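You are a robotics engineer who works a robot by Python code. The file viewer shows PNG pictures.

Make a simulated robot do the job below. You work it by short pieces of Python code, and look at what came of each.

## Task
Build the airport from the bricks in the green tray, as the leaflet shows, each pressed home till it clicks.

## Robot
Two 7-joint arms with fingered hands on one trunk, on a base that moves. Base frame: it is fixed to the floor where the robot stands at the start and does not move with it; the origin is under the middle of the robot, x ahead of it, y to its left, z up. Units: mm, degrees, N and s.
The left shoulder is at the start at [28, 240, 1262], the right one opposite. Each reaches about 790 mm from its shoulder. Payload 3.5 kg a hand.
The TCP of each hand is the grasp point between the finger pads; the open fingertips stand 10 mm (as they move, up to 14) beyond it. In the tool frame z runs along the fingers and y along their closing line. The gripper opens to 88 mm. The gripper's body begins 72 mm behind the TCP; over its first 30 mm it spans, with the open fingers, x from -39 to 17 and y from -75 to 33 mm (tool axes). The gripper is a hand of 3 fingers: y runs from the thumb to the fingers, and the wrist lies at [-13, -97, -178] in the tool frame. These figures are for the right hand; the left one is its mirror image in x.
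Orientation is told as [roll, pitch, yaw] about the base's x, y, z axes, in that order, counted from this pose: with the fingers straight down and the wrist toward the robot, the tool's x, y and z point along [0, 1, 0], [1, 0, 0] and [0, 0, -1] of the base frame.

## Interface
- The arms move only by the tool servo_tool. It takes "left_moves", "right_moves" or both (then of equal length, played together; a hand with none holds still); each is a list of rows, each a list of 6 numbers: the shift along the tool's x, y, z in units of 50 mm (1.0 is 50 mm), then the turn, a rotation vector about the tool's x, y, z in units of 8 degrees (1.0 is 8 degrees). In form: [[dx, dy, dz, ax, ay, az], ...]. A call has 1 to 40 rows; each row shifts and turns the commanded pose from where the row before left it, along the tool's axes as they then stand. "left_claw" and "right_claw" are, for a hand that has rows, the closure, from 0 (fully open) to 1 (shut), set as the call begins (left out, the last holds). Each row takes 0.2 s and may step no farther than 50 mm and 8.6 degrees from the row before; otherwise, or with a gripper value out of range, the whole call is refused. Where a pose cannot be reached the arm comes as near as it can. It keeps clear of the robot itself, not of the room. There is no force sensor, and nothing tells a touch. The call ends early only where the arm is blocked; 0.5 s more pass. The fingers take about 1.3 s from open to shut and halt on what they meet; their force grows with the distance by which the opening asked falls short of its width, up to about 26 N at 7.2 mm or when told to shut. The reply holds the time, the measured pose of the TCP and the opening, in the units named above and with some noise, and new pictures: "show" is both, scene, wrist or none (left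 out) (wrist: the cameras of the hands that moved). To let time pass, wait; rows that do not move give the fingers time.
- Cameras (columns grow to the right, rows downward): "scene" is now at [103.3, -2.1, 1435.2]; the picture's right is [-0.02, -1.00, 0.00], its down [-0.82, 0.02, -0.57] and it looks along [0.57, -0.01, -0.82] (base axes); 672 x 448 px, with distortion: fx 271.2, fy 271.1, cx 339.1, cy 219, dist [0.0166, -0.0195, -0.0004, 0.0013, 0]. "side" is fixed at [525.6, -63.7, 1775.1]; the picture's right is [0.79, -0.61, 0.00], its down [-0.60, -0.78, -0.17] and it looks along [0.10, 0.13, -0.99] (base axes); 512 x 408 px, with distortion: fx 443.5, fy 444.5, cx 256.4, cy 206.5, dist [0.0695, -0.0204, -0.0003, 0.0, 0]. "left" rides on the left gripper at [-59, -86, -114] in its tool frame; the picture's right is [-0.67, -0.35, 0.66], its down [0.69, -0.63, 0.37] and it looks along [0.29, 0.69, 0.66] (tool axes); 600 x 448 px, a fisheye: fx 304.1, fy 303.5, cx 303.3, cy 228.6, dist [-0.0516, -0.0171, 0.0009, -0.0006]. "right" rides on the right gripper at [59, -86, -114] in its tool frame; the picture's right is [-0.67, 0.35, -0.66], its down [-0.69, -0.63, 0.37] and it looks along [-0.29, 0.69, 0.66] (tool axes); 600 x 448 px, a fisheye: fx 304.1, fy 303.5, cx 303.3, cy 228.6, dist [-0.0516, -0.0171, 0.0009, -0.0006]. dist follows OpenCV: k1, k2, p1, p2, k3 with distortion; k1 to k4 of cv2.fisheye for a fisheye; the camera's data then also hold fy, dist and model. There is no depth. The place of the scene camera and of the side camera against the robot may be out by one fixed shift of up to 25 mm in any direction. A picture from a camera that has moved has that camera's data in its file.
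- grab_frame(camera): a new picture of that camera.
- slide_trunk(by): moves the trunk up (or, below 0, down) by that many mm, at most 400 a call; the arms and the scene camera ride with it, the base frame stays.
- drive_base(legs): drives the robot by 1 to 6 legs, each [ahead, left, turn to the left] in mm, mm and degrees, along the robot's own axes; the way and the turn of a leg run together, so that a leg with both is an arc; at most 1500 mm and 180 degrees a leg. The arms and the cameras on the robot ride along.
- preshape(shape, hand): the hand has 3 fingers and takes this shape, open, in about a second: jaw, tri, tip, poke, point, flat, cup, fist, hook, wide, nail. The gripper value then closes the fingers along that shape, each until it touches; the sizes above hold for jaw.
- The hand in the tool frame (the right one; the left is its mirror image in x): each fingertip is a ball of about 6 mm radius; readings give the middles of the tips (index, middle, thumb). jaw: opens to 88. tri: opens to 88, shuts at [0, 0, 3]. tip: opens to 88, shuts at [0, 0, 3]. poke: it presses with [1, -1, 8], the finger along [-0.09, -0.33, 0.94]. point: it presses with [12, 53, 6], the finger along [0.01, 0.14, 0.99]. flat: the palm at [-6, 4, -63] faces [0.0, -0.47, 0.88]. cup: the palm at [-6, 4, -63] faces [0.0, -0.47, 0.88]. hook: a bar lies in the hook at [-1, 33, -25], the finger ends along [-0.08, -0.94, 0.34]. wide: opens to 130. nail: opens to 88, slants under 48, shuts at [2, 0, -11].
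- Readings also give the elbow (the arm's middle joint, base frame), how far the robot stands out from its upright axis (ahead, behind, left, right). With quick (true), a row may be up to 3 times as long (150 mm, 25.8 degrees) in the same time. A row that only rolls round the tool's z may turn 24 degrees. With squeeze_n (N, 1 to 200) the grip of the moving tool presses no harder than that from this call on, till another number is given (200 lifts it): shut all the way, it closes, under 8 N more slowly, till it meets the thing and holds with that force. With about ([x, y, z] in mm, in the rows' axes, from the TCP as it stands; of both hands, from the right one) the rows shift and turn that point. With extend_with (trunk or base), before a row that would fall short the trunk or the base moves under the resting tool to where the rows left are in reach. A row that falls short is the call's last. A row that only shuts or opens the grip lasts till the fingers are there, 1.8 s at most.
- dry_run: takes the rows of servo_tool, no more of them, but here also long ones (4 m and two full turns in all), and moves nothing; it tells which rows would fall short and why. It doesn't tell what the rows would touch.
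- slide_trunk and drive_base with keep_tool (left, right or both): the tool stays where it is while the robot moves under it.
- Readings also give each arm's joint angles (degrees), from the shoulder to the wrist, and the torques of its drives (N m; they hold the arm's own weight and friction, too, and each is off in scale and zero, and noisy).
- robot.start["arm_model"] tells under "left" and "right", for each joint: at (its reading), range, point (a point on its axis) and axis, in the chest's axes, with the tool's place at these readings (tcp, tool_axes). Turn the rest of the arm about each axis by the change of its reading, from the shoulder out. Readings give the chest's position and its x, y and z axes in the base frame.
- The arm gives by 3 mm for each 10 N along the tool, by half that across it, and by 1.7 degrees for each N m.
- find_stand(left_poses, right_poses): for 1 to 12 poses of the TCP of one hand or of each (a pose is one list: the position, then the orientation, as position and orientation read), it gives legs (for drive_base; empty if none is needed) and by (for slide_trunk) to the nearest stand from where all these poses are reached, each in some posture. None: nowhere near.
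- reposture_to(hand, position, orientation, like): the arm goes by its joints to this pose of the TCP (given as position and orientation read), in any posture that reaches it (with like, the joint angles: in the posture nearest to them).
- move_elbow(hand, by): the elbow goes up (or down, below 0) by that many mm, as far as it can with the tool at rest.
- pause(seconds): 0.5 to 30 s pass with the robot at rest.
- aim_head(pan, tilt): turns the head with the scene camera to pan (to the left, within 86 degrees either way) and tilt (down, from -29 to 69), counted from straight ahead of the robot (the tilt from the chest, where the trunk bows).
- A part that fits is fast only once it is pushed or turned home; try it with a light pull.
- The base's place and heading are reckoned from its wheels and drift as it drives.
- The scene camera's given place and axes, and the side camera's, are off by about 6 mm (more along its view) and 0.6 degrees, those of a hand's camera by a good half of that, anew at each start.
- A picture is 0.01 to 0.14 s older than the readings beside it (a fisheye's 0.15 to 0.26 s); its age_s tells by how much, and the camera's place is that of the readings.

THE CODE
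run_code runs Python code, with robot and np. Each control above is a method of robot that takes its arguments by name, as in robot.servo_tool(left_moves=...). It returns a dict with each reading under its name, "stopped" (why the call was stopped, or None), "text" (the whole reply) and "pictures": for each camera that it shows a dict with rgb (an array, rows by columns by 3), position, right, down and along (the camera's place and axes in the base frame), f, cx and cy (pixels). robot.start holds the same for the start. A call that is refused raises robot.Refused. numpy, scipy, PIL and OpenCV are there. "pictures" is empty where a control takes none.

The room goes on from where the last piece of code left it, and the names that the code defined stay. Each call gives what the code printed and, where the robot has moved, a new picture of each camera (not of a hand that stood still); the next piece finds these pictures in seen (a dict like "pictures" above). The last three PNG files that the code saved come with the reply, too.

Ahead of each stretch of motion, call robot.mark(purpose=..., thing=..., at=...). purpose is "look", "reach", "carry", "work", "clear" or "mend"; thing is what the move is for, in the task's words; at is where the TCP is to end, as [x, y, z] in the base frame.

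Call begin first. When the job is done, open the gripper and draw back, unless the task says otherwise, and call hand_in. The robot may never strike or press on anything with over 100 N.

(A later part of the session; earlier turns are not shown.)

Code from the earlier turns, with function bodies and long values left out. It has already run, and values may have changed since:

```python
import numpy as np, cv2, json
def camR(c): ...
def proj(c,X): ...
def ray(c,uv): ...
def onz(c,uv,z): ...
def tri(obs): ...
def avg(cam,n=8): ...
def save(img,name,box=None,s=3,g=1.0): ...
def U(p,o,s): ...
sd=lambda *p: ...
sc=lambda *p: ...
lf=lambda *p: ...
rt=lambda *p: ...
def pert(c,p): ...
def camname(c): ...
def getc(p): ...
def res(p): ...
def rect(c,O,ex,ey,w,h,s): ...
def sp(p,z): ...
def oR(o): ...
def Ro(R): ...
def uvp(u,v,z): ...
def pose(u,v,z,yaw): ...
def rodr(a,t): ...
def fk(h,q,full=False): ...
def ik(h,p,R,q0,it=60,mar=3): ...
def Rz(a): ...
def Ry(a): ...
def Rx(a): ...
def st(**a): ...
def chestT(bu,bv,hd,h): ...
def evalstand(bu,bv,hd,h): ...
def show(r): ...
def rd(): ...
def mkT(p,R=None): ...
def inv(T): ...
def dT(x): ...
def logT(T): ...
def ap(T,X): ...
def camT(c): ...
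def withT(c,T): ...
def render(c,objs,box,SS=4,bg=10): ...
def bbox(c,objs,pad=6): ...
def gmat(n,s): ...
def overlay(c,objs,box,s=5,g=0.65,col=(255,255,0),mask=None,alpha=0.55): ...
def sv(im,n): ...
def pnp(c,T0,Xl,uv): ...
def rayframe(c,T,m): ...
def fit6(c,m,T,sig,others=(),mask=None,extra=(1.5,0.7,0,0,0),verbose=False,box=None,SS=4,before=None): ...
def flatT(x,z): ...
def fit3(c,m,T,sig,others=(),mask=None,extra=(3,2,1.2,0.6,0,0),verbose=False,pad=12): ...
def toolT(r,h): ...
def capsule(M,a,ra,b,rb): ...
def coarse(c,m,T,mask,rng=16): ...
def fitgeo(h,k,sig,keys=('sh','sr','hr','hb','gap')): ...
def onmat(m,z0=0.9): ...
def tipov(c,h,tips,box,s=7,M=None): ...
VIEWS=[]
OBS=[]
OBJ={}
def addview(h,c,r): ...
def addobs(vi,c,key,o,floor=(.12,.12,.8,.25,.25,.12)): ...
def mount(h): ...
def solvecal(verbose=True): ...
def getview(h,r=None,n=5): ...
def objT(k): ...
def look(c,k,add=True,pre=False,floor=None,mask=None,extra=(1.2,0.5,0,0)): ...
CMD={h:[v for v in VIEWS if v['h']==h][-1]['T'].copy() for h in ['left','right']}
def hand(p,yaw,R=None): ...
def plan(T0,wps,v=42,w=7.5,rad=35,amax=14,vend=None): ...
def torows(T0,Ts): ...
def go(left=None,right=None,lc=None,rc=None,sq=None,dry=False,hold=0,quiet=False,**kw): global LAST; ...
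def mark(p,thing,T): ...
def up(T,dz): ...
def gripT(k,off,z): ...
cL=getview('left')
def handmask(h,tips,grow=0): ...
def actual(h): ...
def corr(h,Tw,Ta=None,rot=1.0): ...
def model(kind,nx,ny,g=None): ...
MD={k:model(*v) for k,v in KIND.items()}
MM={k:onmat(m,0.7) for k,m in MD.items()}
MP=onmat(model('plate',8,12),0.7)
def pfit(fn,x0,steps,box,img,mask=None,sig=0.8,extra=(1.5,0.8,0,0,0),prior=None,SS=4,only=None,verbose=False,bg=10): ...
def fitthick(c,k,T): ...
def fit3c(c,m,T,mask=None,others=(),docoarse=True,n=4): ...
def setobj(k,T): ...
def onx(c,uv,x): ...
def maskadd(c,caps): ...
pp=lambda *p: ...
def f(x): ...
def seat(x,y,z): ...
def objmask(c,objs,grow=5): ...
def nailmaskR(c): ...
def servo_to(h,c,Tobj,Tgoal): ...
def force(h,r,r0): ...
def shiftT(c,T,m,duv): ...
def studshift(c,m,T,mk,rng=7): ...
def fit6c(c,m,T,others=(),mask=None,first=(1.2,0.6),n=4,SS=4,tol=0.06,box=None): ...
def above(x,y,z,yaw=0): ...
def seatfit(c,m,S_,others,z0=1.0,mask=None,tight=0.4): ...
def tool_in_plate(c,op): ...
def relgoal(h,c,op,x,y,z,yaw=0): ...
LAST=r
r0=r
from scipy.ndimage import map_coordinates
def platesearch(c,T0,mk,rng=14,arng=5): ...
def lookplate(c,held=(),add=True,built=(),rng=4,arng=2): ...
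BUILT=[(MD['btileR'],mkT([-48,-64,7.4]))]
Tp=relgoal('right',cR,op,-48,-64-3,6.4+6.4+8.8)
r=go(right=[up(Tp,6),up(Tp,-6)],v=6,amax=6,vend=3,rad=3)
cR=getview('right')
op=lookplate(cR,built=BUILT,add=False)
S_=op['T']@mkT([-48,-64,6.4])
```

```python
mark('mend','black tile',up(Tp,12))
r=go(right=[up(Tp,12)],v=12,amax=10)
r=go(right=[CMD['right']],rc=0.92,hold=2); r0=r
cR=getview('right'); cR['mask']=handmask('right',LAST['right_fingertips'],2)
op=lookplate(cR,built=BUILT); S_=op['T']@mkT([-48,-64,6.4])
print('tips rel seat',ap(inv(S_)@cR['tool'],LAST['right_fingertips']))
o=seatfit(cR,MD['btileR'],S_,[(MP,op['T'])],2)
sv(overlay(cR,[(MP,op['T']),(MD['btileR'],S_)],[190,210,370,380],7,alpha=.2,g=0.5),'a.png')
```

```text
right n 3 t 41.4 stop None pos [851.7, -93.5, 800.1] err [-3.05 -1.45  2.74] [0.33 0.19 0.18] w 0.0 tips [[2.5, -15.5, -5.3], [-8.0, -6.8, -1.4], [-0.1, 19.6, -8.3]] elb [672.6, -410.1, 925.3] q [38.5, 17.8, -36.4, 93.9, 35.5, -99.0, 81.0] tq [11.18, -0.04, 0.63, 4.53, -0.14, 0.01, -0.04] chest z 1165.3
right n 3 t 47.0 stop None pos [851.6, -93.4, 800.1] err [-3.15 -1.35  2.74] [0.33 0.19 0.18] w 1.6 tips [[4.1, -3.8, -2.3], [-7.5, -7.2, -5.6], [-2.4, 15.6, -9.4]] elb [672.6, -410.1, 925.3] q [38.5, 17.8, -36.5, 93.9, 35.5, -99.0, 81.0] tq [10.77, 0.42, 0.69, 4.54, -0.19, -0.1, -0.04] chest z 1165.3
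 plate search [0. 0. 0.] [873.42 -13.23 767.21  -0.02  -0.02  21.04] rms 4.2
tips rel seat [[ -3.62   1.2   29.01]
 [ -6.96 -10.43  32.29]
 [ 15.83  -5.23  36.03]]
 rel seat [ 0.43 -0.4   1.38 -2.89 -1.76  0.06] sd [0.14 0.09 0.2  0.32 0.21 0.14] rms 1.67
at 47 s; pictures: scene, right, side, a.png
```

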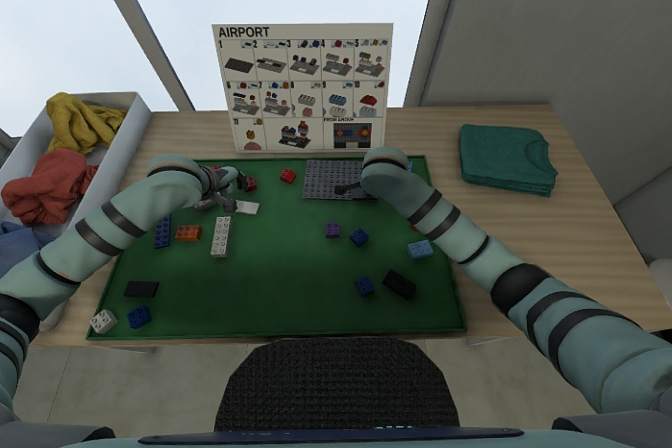

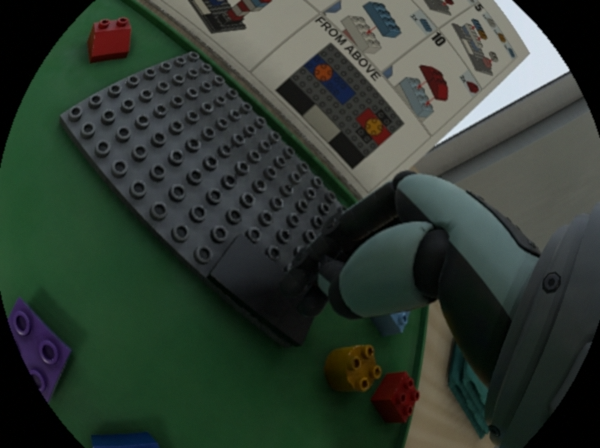

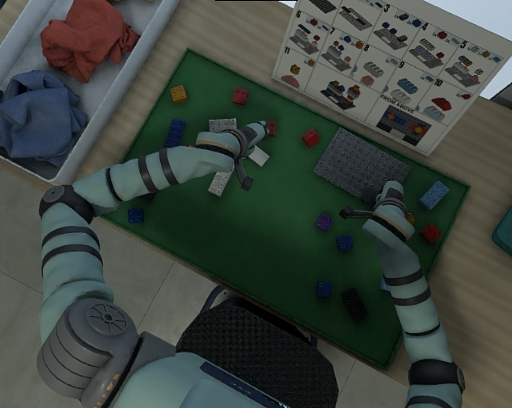

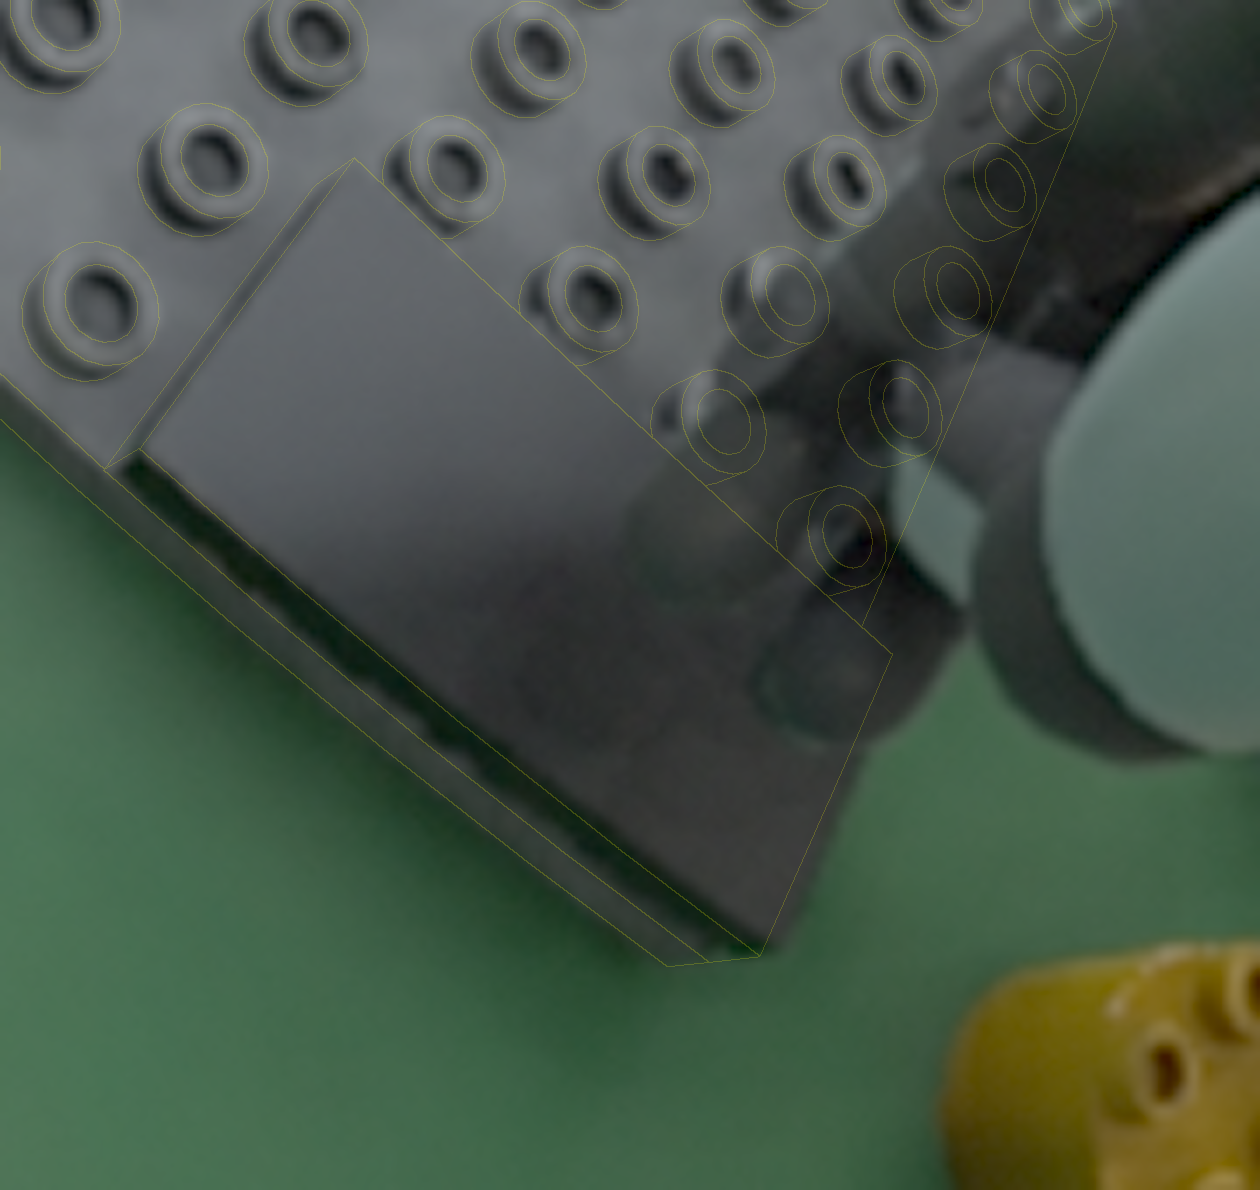

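```python
mark('mend','black tile',CMD['right'])
r=go(right=[CMD['right']],rc=0.55)
if r['right_fingertips'][2][1]<-15:
    r=go(right=[CMD['right']],rc=0.92); r0=r
```

```text
right n 1 t 48.8 stop None pos [851.6, -93.4, 800.1] err [-3.15 -1.35  2.74] [0.33 0.19 0.18] w 39.3 tips [[5.1, 25.8, 3.2], [-9.0, 26.2, 2.7], [0.4, -26.5, 3.2]] elb [672.6, -410.1, 925.3] q [38.5, 17.8, -36.5, 93.9, 35.5, -99.0, 81.0] tq [10.72, 0.45, 0.7, 4.42, -0.18, -0.07, -0.03] chest z 1165.3
right n 1 t 50.5 stop None pos [851.6, -93.4, 800.1] err [-3.15 -1.35  2.74] [0.33 0.19 0.18] w 6.8 tips [[5.0, 8.0, 4.0], [-8.9, 8.7, 2.0], [0.2, -6.0, 0.8]] elb [672.6, -410.1, 925.3] q [38.5, 17.8, -36.5, 93.9, 35.5, -99.0, 81.0] tq [10.92, 0.39, 0.77, 4.56, -0.1, -0.07, -0.05] chest z 1165.3
at 51 s; pictures: scene, right, side
```

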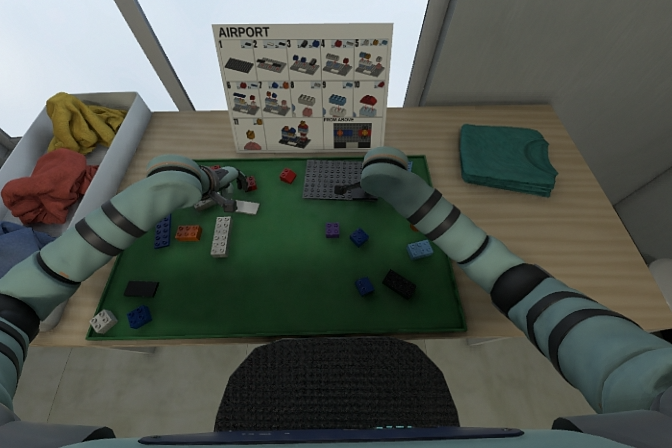

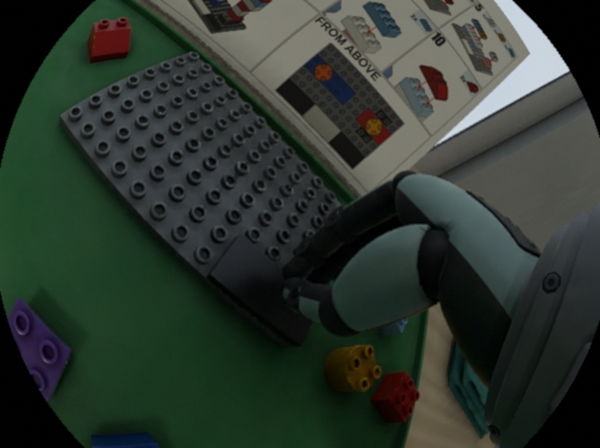

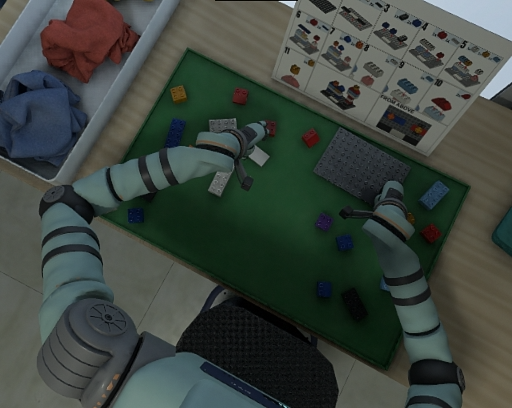

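```python
Tp=relgoal('right',cR,op,-48-4.5,-64-3,6.4+6.4+8.5)
mark('work','black tile',up(Tp,-6))
r=go(right=[up(Tp,6),up(Tp,-6)],v=6,amax=6,vend=3,rad=3); print('F',force('right',r,r0))
def check(h,m,L,z0=1,box=None,name='a.png',add=False,sc=7,built=None):
    global cR,cL,op
    c=getview(h); c['mask']=handmask(h,LAST[h+'_fingertips'],2)
    op=lookplate(c,built=BUILT if built is None else built,add=add); S_=op['T']@L
    print(' tips rel seat',ap(inv(S_)@c['tool'],LAST[h+'_fingertips']).ravel())
    o=seatfit(c,m,S_,[(MP,op['T'])],z0); b=box or bbox(c,[(m,S_)],22)
    sv(overlay(c,[(MP,op['T']),(m,S_)],b,sc,alpha=.2,g=0.5),name)
    if h=='right': cR=c
    else: cL=c
    return o
o=check('right',MD['btileR'],mkT([-48,-64,6.4]))
```

```text
right n 5 t 51.8 stop None pos [850.8, -93.7, 786.4] err [0.38 0.15 6.82] [ 0.18 -0.42  0.05] w 7.9 tips [[4.7, 8.8, 3.6], [-8.3, 8.8, 2.8], [0.1, -10.9, 1.7]] elb [669.0, -410.3, 922.5] q [37.6, 17.6, -37.8, 92.8, 32.8, -96.8, 81.5] tq [3.48, 0.31, -1.58, -0.05, 1.49, -0.57, -0.15] chest z 1165.2
F [ 3.    0.17 13.89]
 plate search [ 0.  -0.5  0. ] [875.47 -12.24 764.98   0.03  -0.21  21.01] rms 4.33
 tips rel seat [  4.95   2.17  12.07   4.9  -10.82  12.94 -14.77  -2.35  13.91]
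 rel seat [-0.29 -0.3   1.86 -2.45  0.77 -0.04] sd [0.23 0.08 0.31 0.37 0.24 0.14] rms 1.99
at 52 s; pictures: scene, right, side, a.png
```

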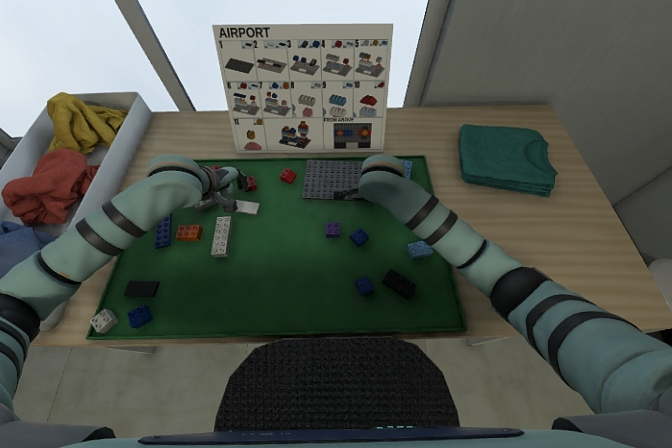

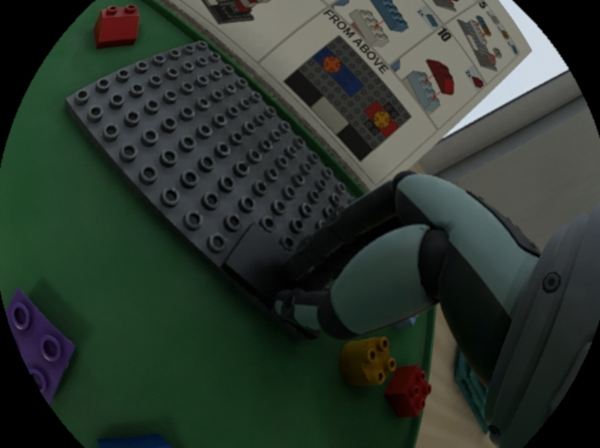

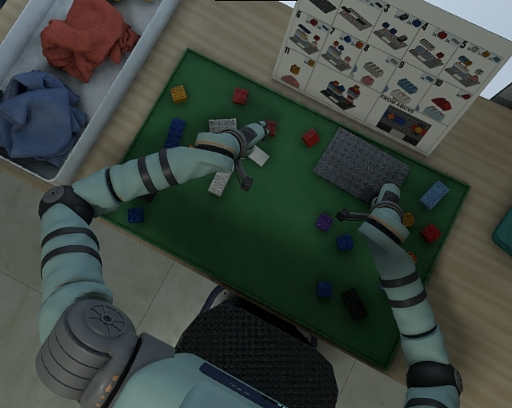

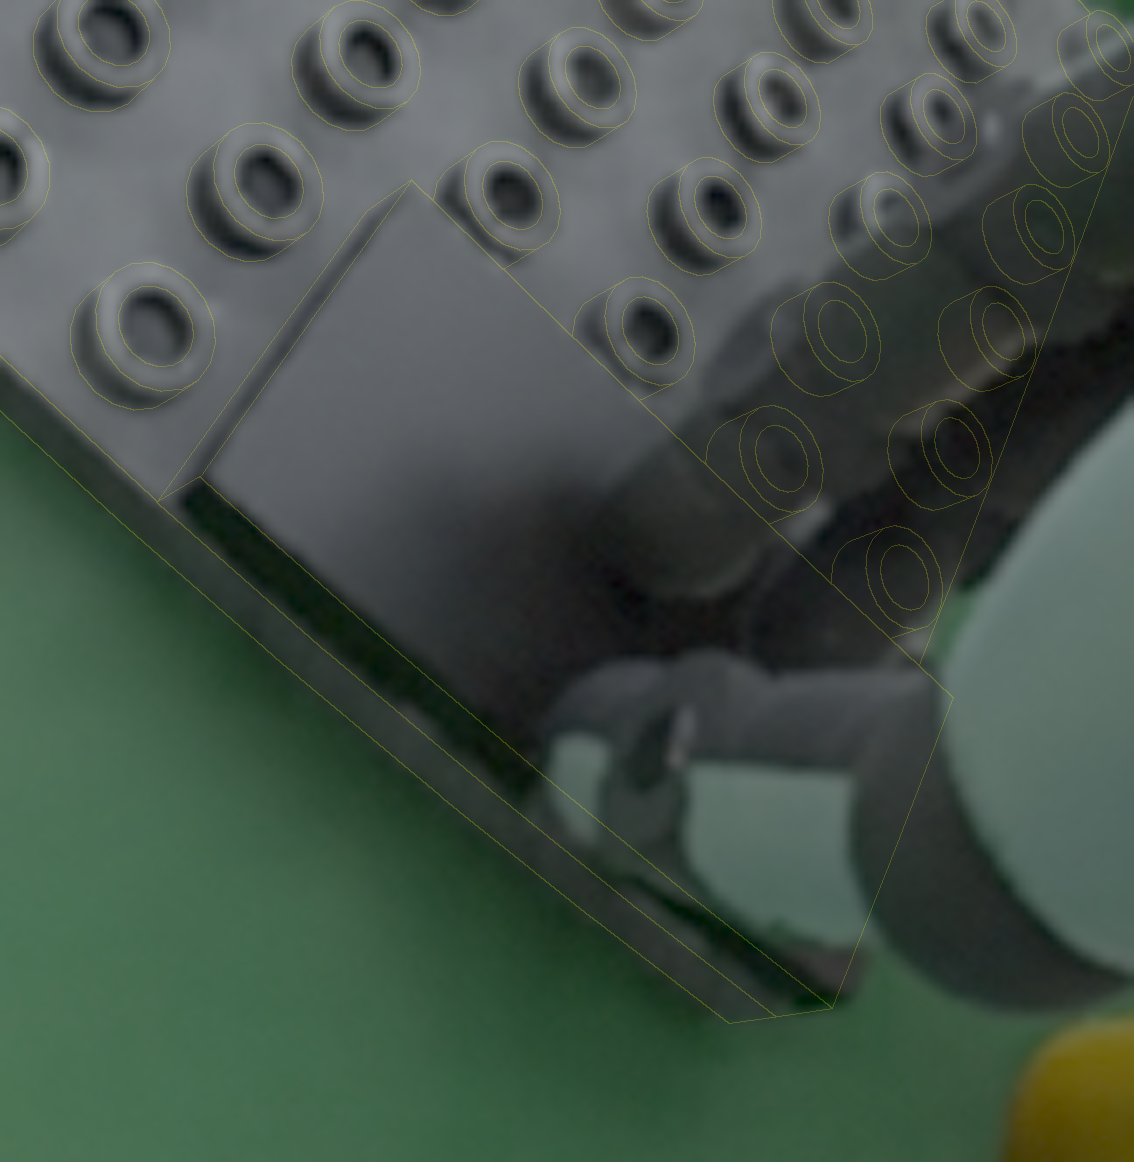

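```python
r=go(right=[up(Tp,-11)],v=2.5,amax=3); print('F',force('right',r,r0))
o=check('right',MD['btileR'],mkT([-48,-64,6.4]))
```

```text
right n 3 t 52.6 stop None pos [850.6, -92.7, 785.8] err [ 0.18  1.15 11.22] [ 0.51 -0.72  0.05] w 8.0 tips [[4.7, 8.8, 3.6], [-8.6, 7.7, 2.7], [-0.3, -11.3, 2.6]] elb [667.3, -410.9, 922.9] q [37.7, 17.5, -38.0, 92.3, 32.2, -96.0, 81.4] tq [-0.42, 0.29, -2.79, -2.63, 2.5, -0.84, -0.25] chest z 1164.4
F [ 5.    0.19 21.39]
 plate search [1.   0.5  0.25] [874.16 -12.52 767.07   0.03  -0.08  21.18] rms 4.1
 tips rel seat [  6.21   3.18   9.92   5.04 -10.12  10.85 -13.92  -1.73  10.67]
 rel seat [ 1.09 -0.66 -0.79 -1.29 -1.83 -0.18] sd [0.19 0.07 0.25 0.25 0.25 0.12] rms 1.73
at 53 s; pictures: scene, side, a.png
```

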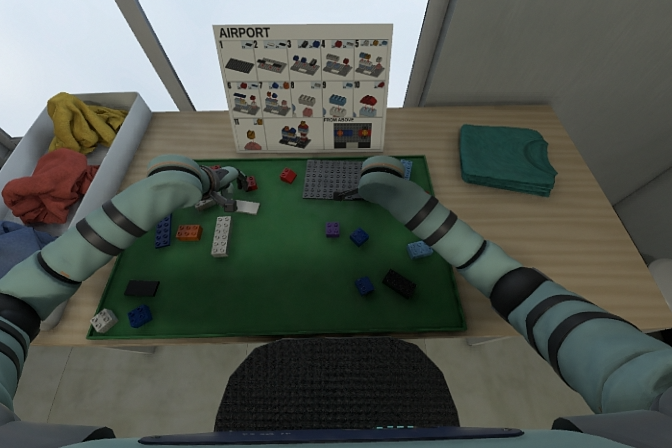

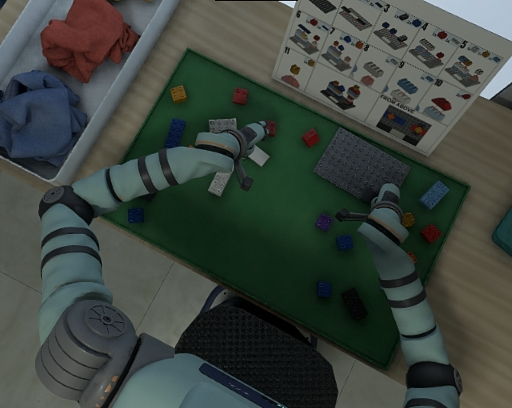

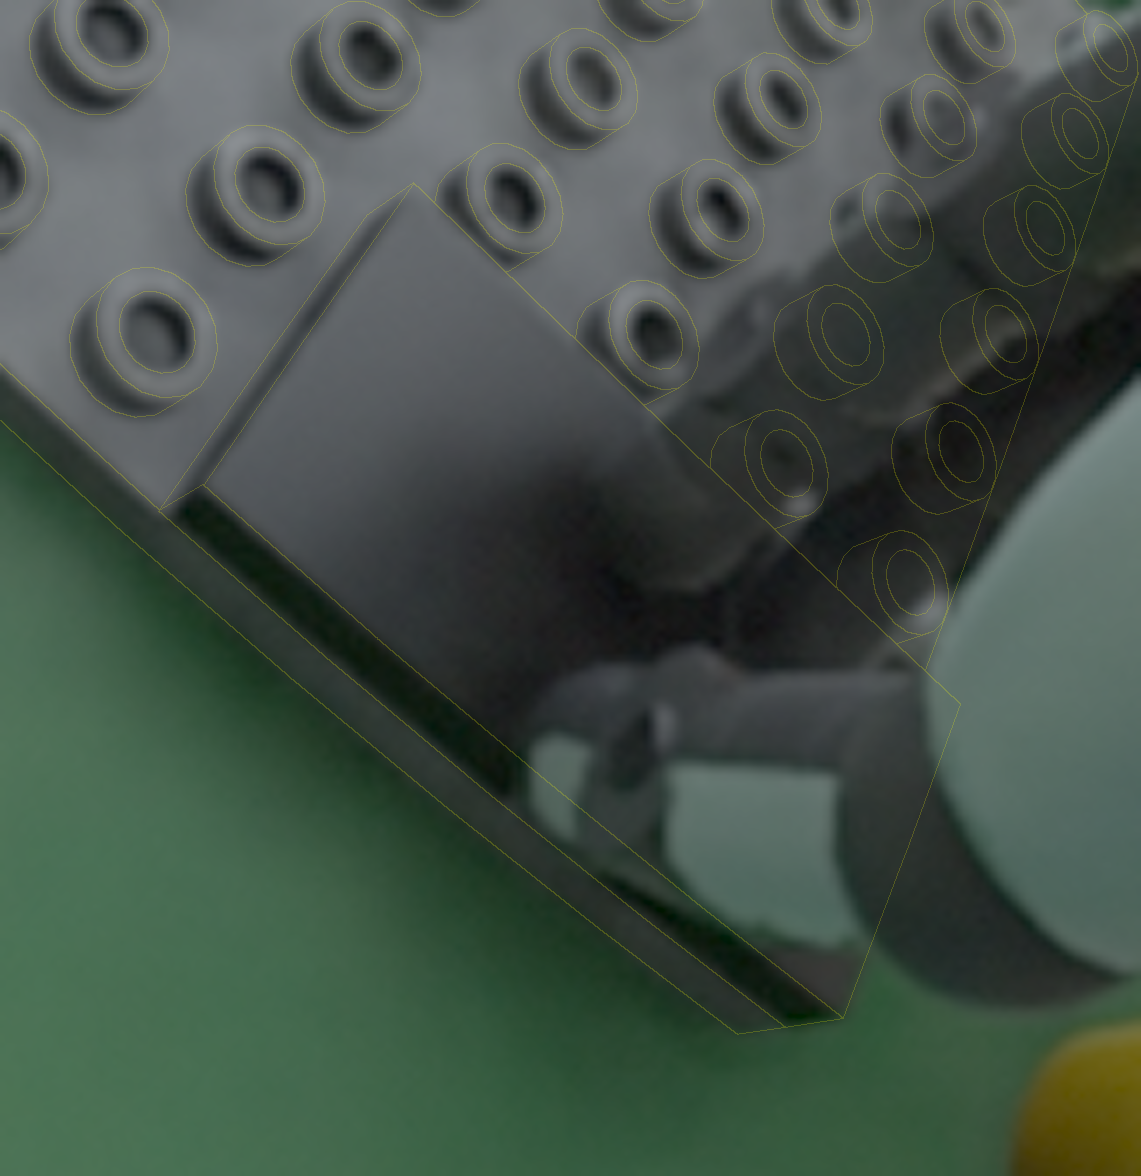

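```python
r=go(right=[up(Tp,-14.5)],v=3.5,amax=4); print('F',force('right',r,r0))
o=check('right',MD['btileR'],mkT([-48,-64,6.4]),z0=0,name='b.png')
mark('clear','black tile',up(Tp,25))
r=go(right=[up(Tp,25)],v=16,amax=8)
o=check('right',MD['btileR'],mkT([-48,-64,6.4]),z0=0,add=True,sc=8)
```

```text
right n 2 t 57.1 stop None pos [850.7, -92.8, 785.4] err [ 0.28  1.05 14.32] [ 0.64 -0.78 -0.05] w 8.1 tips [[4.7, 8.8, 3.6], [-8.6, 7.7, 2.7], [-0.4, -12.2, 3.2]] elb [669.0, -411.1, 920.1] q [37.5, 17.6, -38.0, 92.2, 31.8, -95.5, 81.4] tq [-3.32, 1.17, -3.57, -4.45, 2.62, -1.1, -0.3] chest z 1165.4
F [ 4.05  1.03 27.03]
 plate search [-0.5  0.   0. ] [873.36 -13.32 766.65   0.03  -0.05  21.04] rms 4.09
 tips rel seat [  6.71   2.95   9.55   5.55 -10.34  10.45 -14.31  -2.07   9.6 ]
 rel seat [ 0.44 -0.54  0.19 -1.71 -1.04 -0.14] sd [0.22 0.08 0.29 0.26 0.25 0.12] rms 1.84
right n 5 t 58.9 stop None pos [849.9, -94.0, 812.9] err [-0.52 -0.15  2.32] [-0.03  0.15  0.15] w 7.0 tips [[5.2, 9.2, 4.3], [-9.1, 10.3, 3.2], [-0.3, -11.5, 2.2]] elb [675.3, -407.7, 923.2] q [38.7, 17.3, -35.6, 96.2, 36.8, -103.3, 82.5] tq [10.99, -0.12, 0.68, 4.36, -0.17, -0.12, -0.03] chest z 1164.7
 plate search [2. 1. 0.] [874.05 -12.29 768.44  -0.05   0.06  21.06] rms 4.15
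 tips rel seat [  5.43   2.26  34.3    6.5  -12.03  35.48 -15.28  -3.18  36.42]
 rel seat [ 0.79 -0.42 -0.78 -0.48 -1.99 -0.05] sd [0.12 0.08 0.2  0.29 0.24 0.14] rms 1.9
at 59 s; pictures: scene, right, side, b.png, a.png
```

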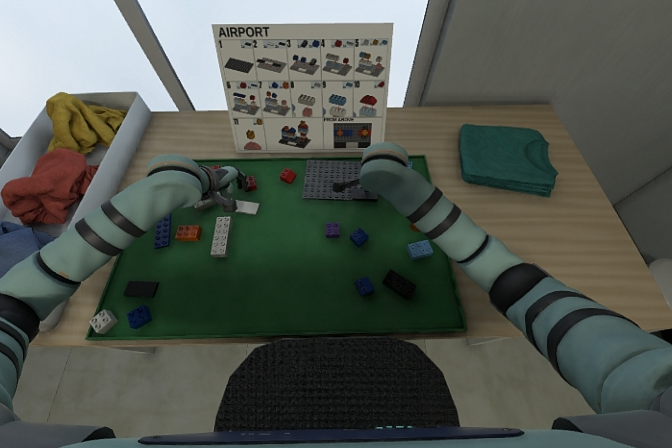

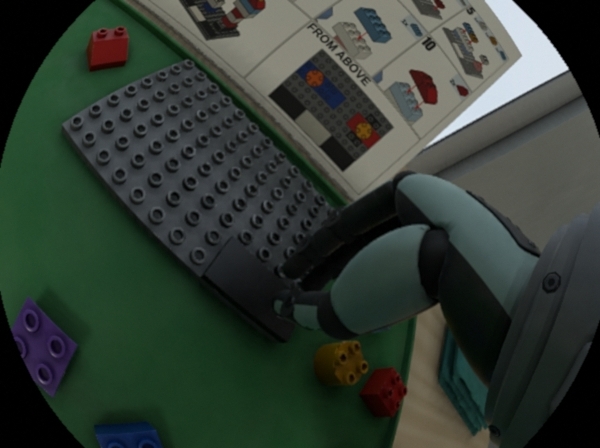

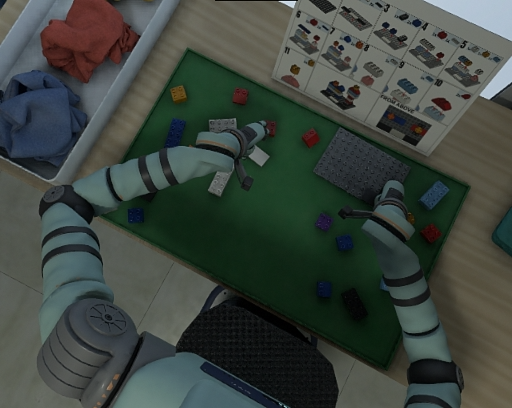

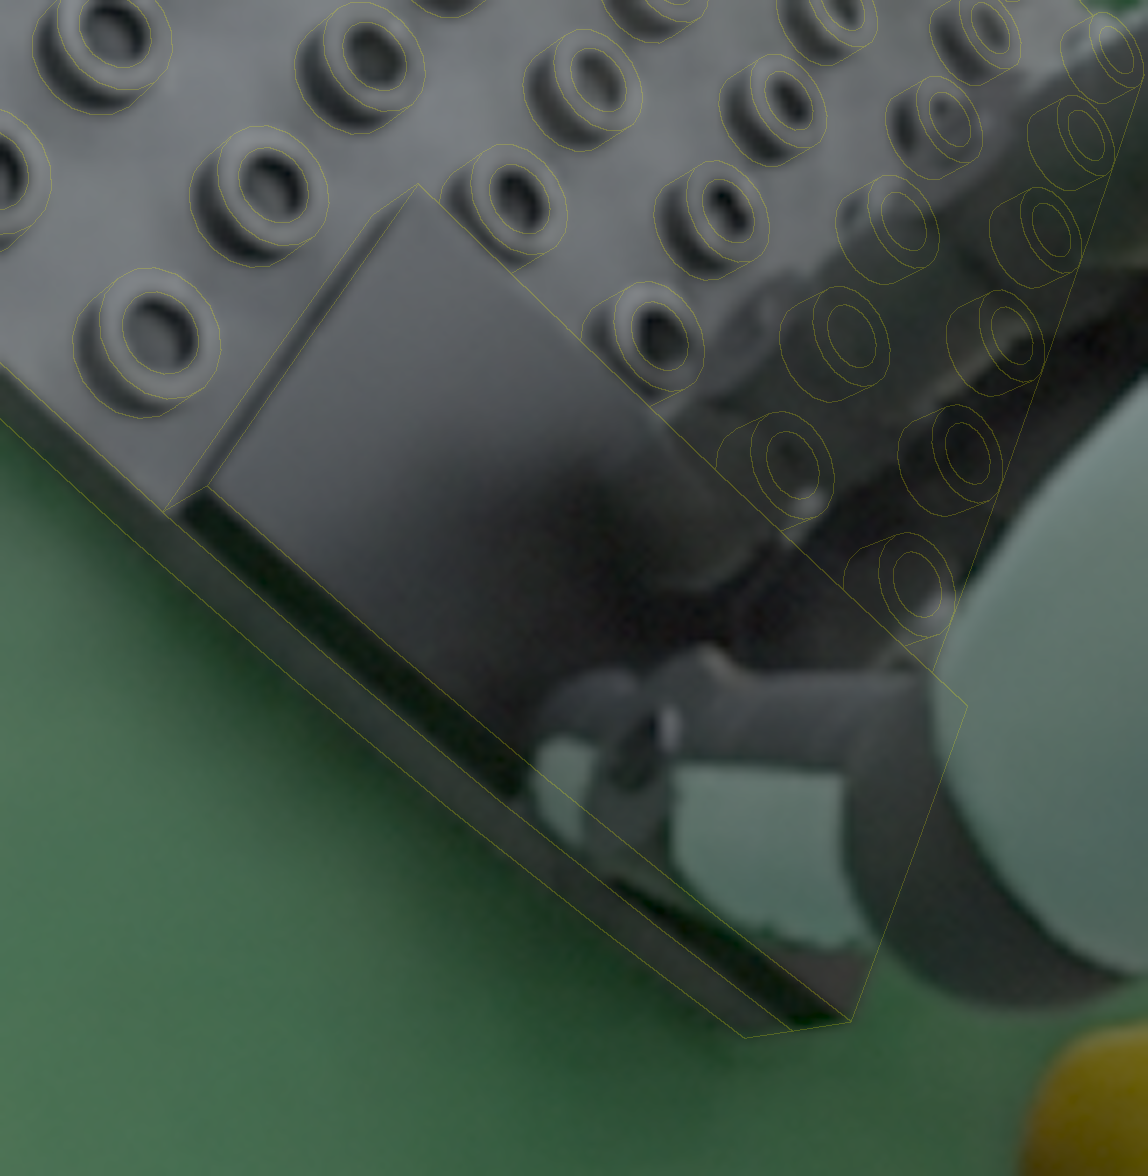

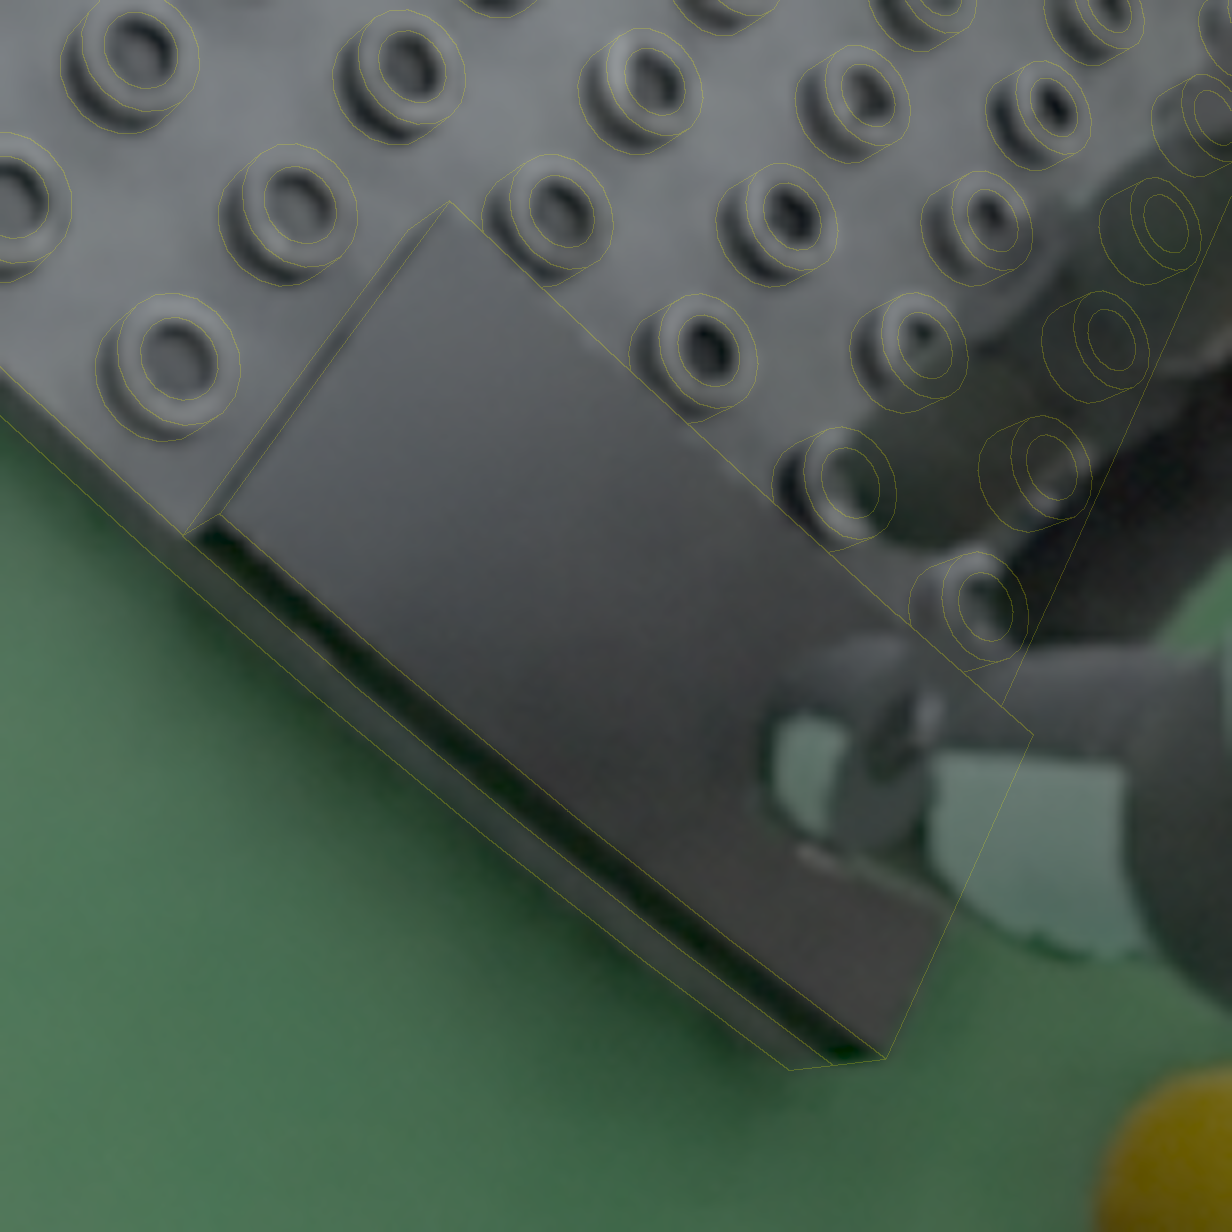

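```python
BUILT=[(MD['btileR'],mkT([-48,-64,6.4]))]
def prune(keep=16):
    pass
s=solvecal(); print(OBJ['plate'])
cL=getview('left')
for k in ['w26','slopeB']: look(cL,k)
cL=withT(cL,cL['tool']@mount('left'))
o=fit3c(cL,MM['wtile'],objT('wtile'),docoarse=False); print(logT(o['T']),OBJ['wtile'],o['rms'])
def grasp_from(c,Tobj,off,z): return corr(c['h'],Tobj@hand([off[0],off[1],z],0),Ta=c['tool'])
TgL=grasp_from(cL,o['T'],(0,6.25),11.0)
HR=corr('right',gripT('black24',(0,1),48),Ta=up(CMD['right'],2.3))
go(right=[up(CMD['right'],20),up(HR,15),HR],left=[TgL],dry=True)
```

```text
cost 149.3 n 618 L [-0.9  -0.4  -2.91 -0.48  0.38  0.06] R [-1.45 -1.44  3.55 -0.39 -0.15  0.07] z 766.7 tip [-0.68  0.04 -0.54  0.08 -1.31  0.43]
 sd [0.88 0.63 1.09 0.11 0.1  0.09 0.81 0.59 0.92 0.09 0.06 0.08 1.25]
 mounts [ -59.5   -87.46 -116.66] [  59.94  -83.13 -111.23]
[873.87 -12.81  21.06]
  left w26 [605.93 172.34 765.37   0.66  -0.12 -62.65] rms 3.9
  left slopeB [826.3  117.61 765.17  -1.57  -0.77  -0.24] rms 3.6
[697.98 169.92 766.7    0.     0.    13.72] [699.61 170.07  13.82] 1.9540335611991968
every row is in reach
left fingertips at the last pose, as now bent (base frame): [[725.0, 177.0, 775.0], [723.0, 191.0, 776.0], [667.0, 168.0, 776.0]]
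right fingertips at the last pose, as now bent (base frame): [[658.0, -231.0, 810.0], [672.0, -233.0, 811.0], [659.0, -251.0, 812.0]]
at 59 s; pictures: scene, side
```

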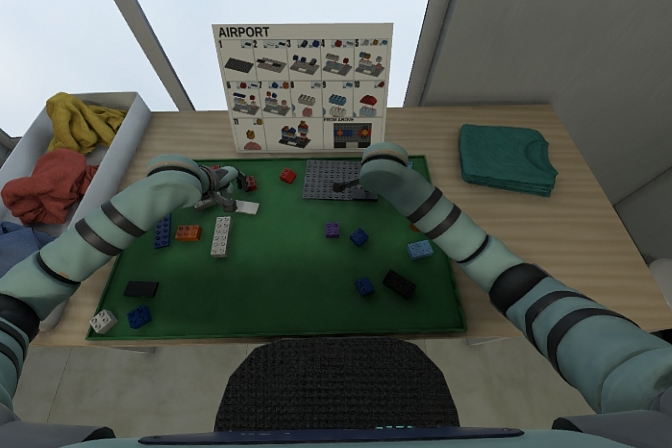

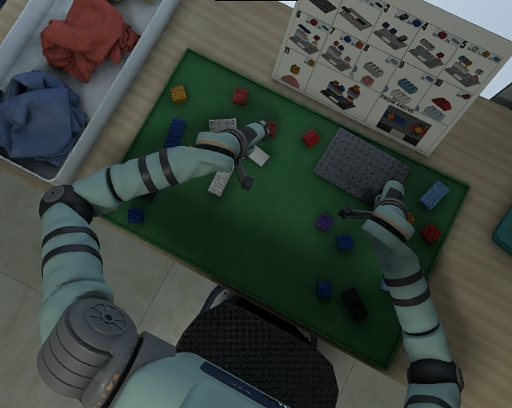

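```python
def refresh(c):
    v=VIEWS[c['vi']]; T=v['T']@dT(v.get('e',np.zeros(6))); c=withT(c,T@mount(c['h'])); c['tool']=T; return c
s=solvecal(False); cL=refresh(cL)
o=fit3c(cL,MM['wtile'],objT('wtile'),docoarse=False); print(logT(o['T']))
TgL=grasp_from(cL,o['T'],(0,6.25),11.0); Twt=o['T']
mark('reach','white tile',TgL)
r=go(right=[up(CMD['right'],20),up(HR,15),HR],left=[TgL],lc=0.55,rc=0.06,vend=6); r0=r
cL=getview('left')
for k in ['w26','slopeB','w24']: look(cL,k)
s=solvecal(False); cL=refresh(cL)
o=fit3c(cL,MM['wtile'],Twt,docoarse=False); Twt=o['T']; print(logT(Twt))
print('tips in tile frame',ap(inv(Twt)@cL['tool'],LAST['left_fingertips']))
sv(overlay(cL,[(MM['wtile'],Twt)],[240,200,420,380],7,alpha=.3),'a.png')
```

```text
[698.9  169.94 766.57   0.     0.    13.71]
left n 14 t 62.0 stop None pos [695.9, 174.2, 777.6] err [-1.82 -2.87  0.66] [ 0.1  -0.03 -0.26] w 39.3 tips [[-4.6, 26.2, 2.7], [9.1, 26.3, 2.7], [-0.2, -25.4, 1.7]] elb [316.2, 231.0, 970.6] q [28.6, 47.8, -36.4, 104.0, 48.7, -70.3, 56.6] tq [9.12, 8.52, 3.53, 4.94, -0.23, 0.36, -0.02] chest z 1163.3
right n 14 t 62.0 stop None pos [661.0, -241.4, 814.9] err [-1.34 -2.25  2.5 ] [-0.06  0.22 -0.16] w 80.4 tips [[5.3, 45.0, 3.9], [-9.6, 47.3, 4.3], [0.4, -47.9, 2.2]] elb [619.2, -623.5, 964.9] q [11.6, 52.4, -38.7, 139.1, 57.1, -75.0, 31.1] tq [4.45, 3.56, 0.81, 4.3, 0.1, 0.05, -0.03] chest z 1163.3
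  left w26 [605.92 171.46 765.89   0.44   0.01 -62.52] rms 3.5
  left slopeB [826.13 117.09 765.91  -1.13  -0.89   0.32] rms 4.4
  left w24 [676.28 266.96 766.34   0.1    0.06  56.25] rms 3.9
[698.82 169.92 766.57   0.     0.    13.76]
tips in tile frame [[ 25.49   0.46   8.47]
 [ 25.65  14.16   8.48]
 [-26.09   5.09   9.46]]
at 62 s; pictures: scene, right, left, side, a.png
```

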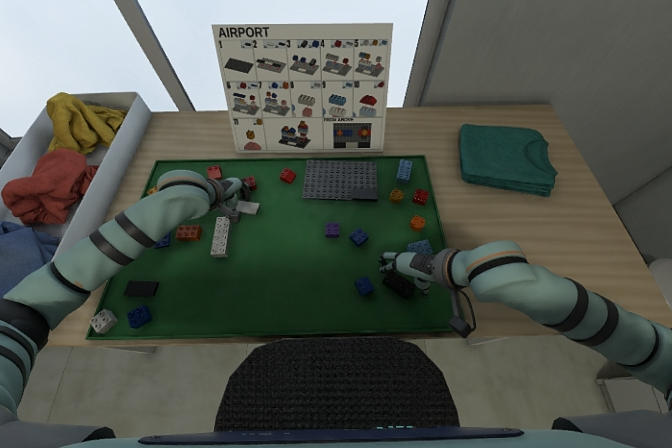

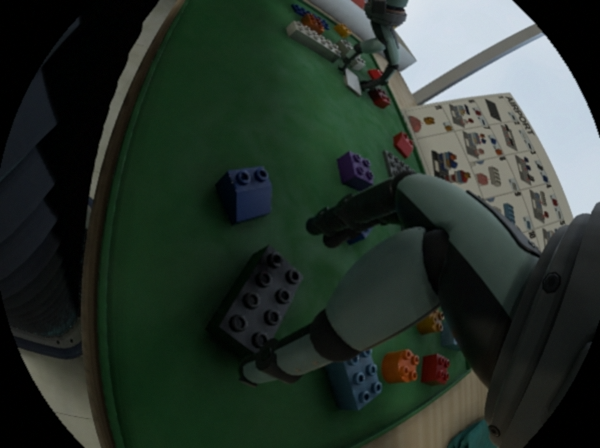

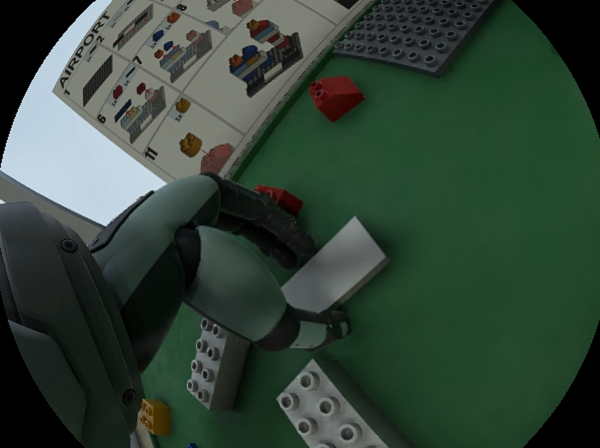

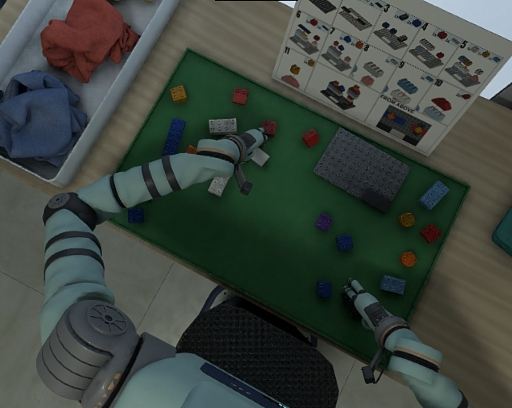

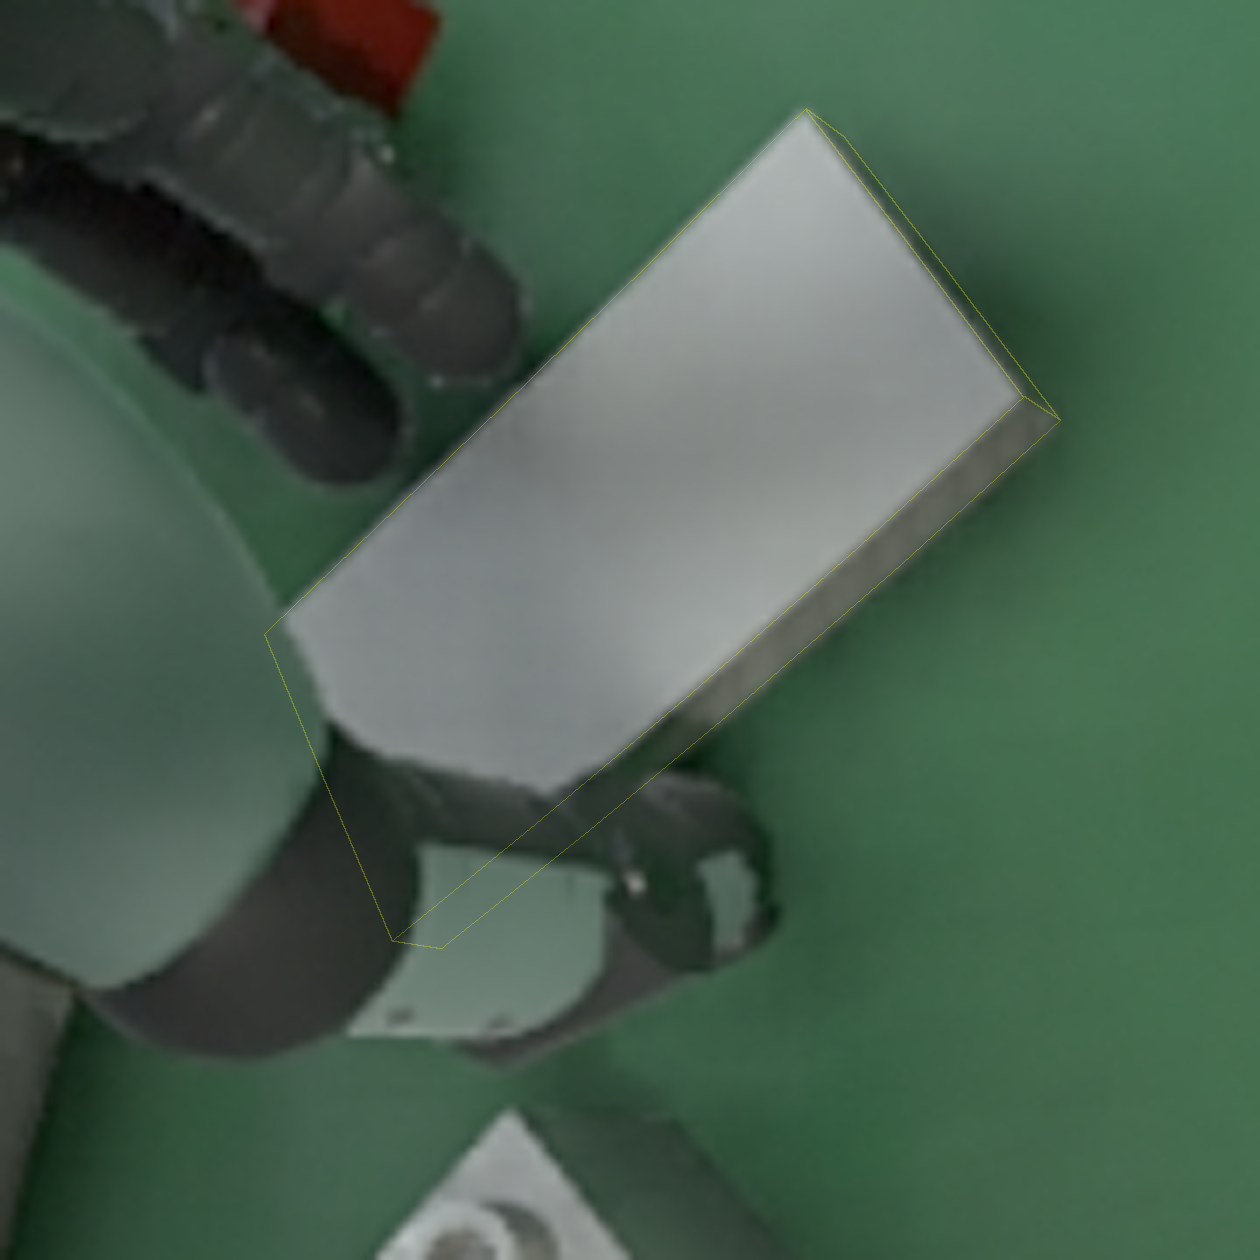

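```python
T=CMD['left'].copy(); T[:3,3]+=Twt[:3,:3]@np.array([0.2,0.7,-9.3])
mark('reach','white tile',T)
r=go(left=[T],lc=0.62,v=3,amax=2); print('F',force('left',r,r0))
cL=getview('left')
def tips_rel(c,T0,ks):
    os_=[look(c,k,add=False) for k in ks]; return os_
for k in ['w26','slopeB','w24']: look(cL,k)
s=solvecal(False); cL=refresh(cL)
o=fit3c(cL,MM['wtile'],Twt,docoarse=False); Twt=o['T']; print(logT(Twt))
print('tips in tile frame',ap(inv(Twt)@cL['tool'],LAST['left_fingertips']))
sv(overlay(cL,[(MM['wtile'],Twt)],[240,200,420,380],7,alpha=.3),'a.png')
```

```text
left n 5 t 63.4 stop None pos [696.0, 175.8, 775.6] err [-1.74 -2.    7.96] [-0.03 -0.37 -0.16] w 34.4 tips [[-4.7, 21.6, 2.9], [8.8, 22.8, 4.1], [0.1, -24.4, 1.7]] elb [318.3, 227.5, 972.0] q [28.8, 47.3, -36.6, 102.8, 48.4, -69.3, 55.9] tq [3.08, 7.32, -0.25, 0.21, 0.51, -0.83, -0.12] chest z 1165.2
F [ 0.19 -1.22 14.58]
  left w26 [606.27 173.24 766.38   0.63  -0.29 -62.66] rms 3.7
  left slopeB [826.05 118.44 767.17  -1.43  -0.56  -0.15] rms 4.4
  left w24 [676.61 268.46 767.15  -0.05  -0.06  56.17] rms 4.1
[698.76 169.92 766.57   0.     0.    12.13]
tips in tile frame [[ 22.02   0.86   5.91]
 [ 22.91  14.38   4.71]
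 [-24.08   4.58   6.95]]
at 63 s; pictures: scene, left, side, a.png
```

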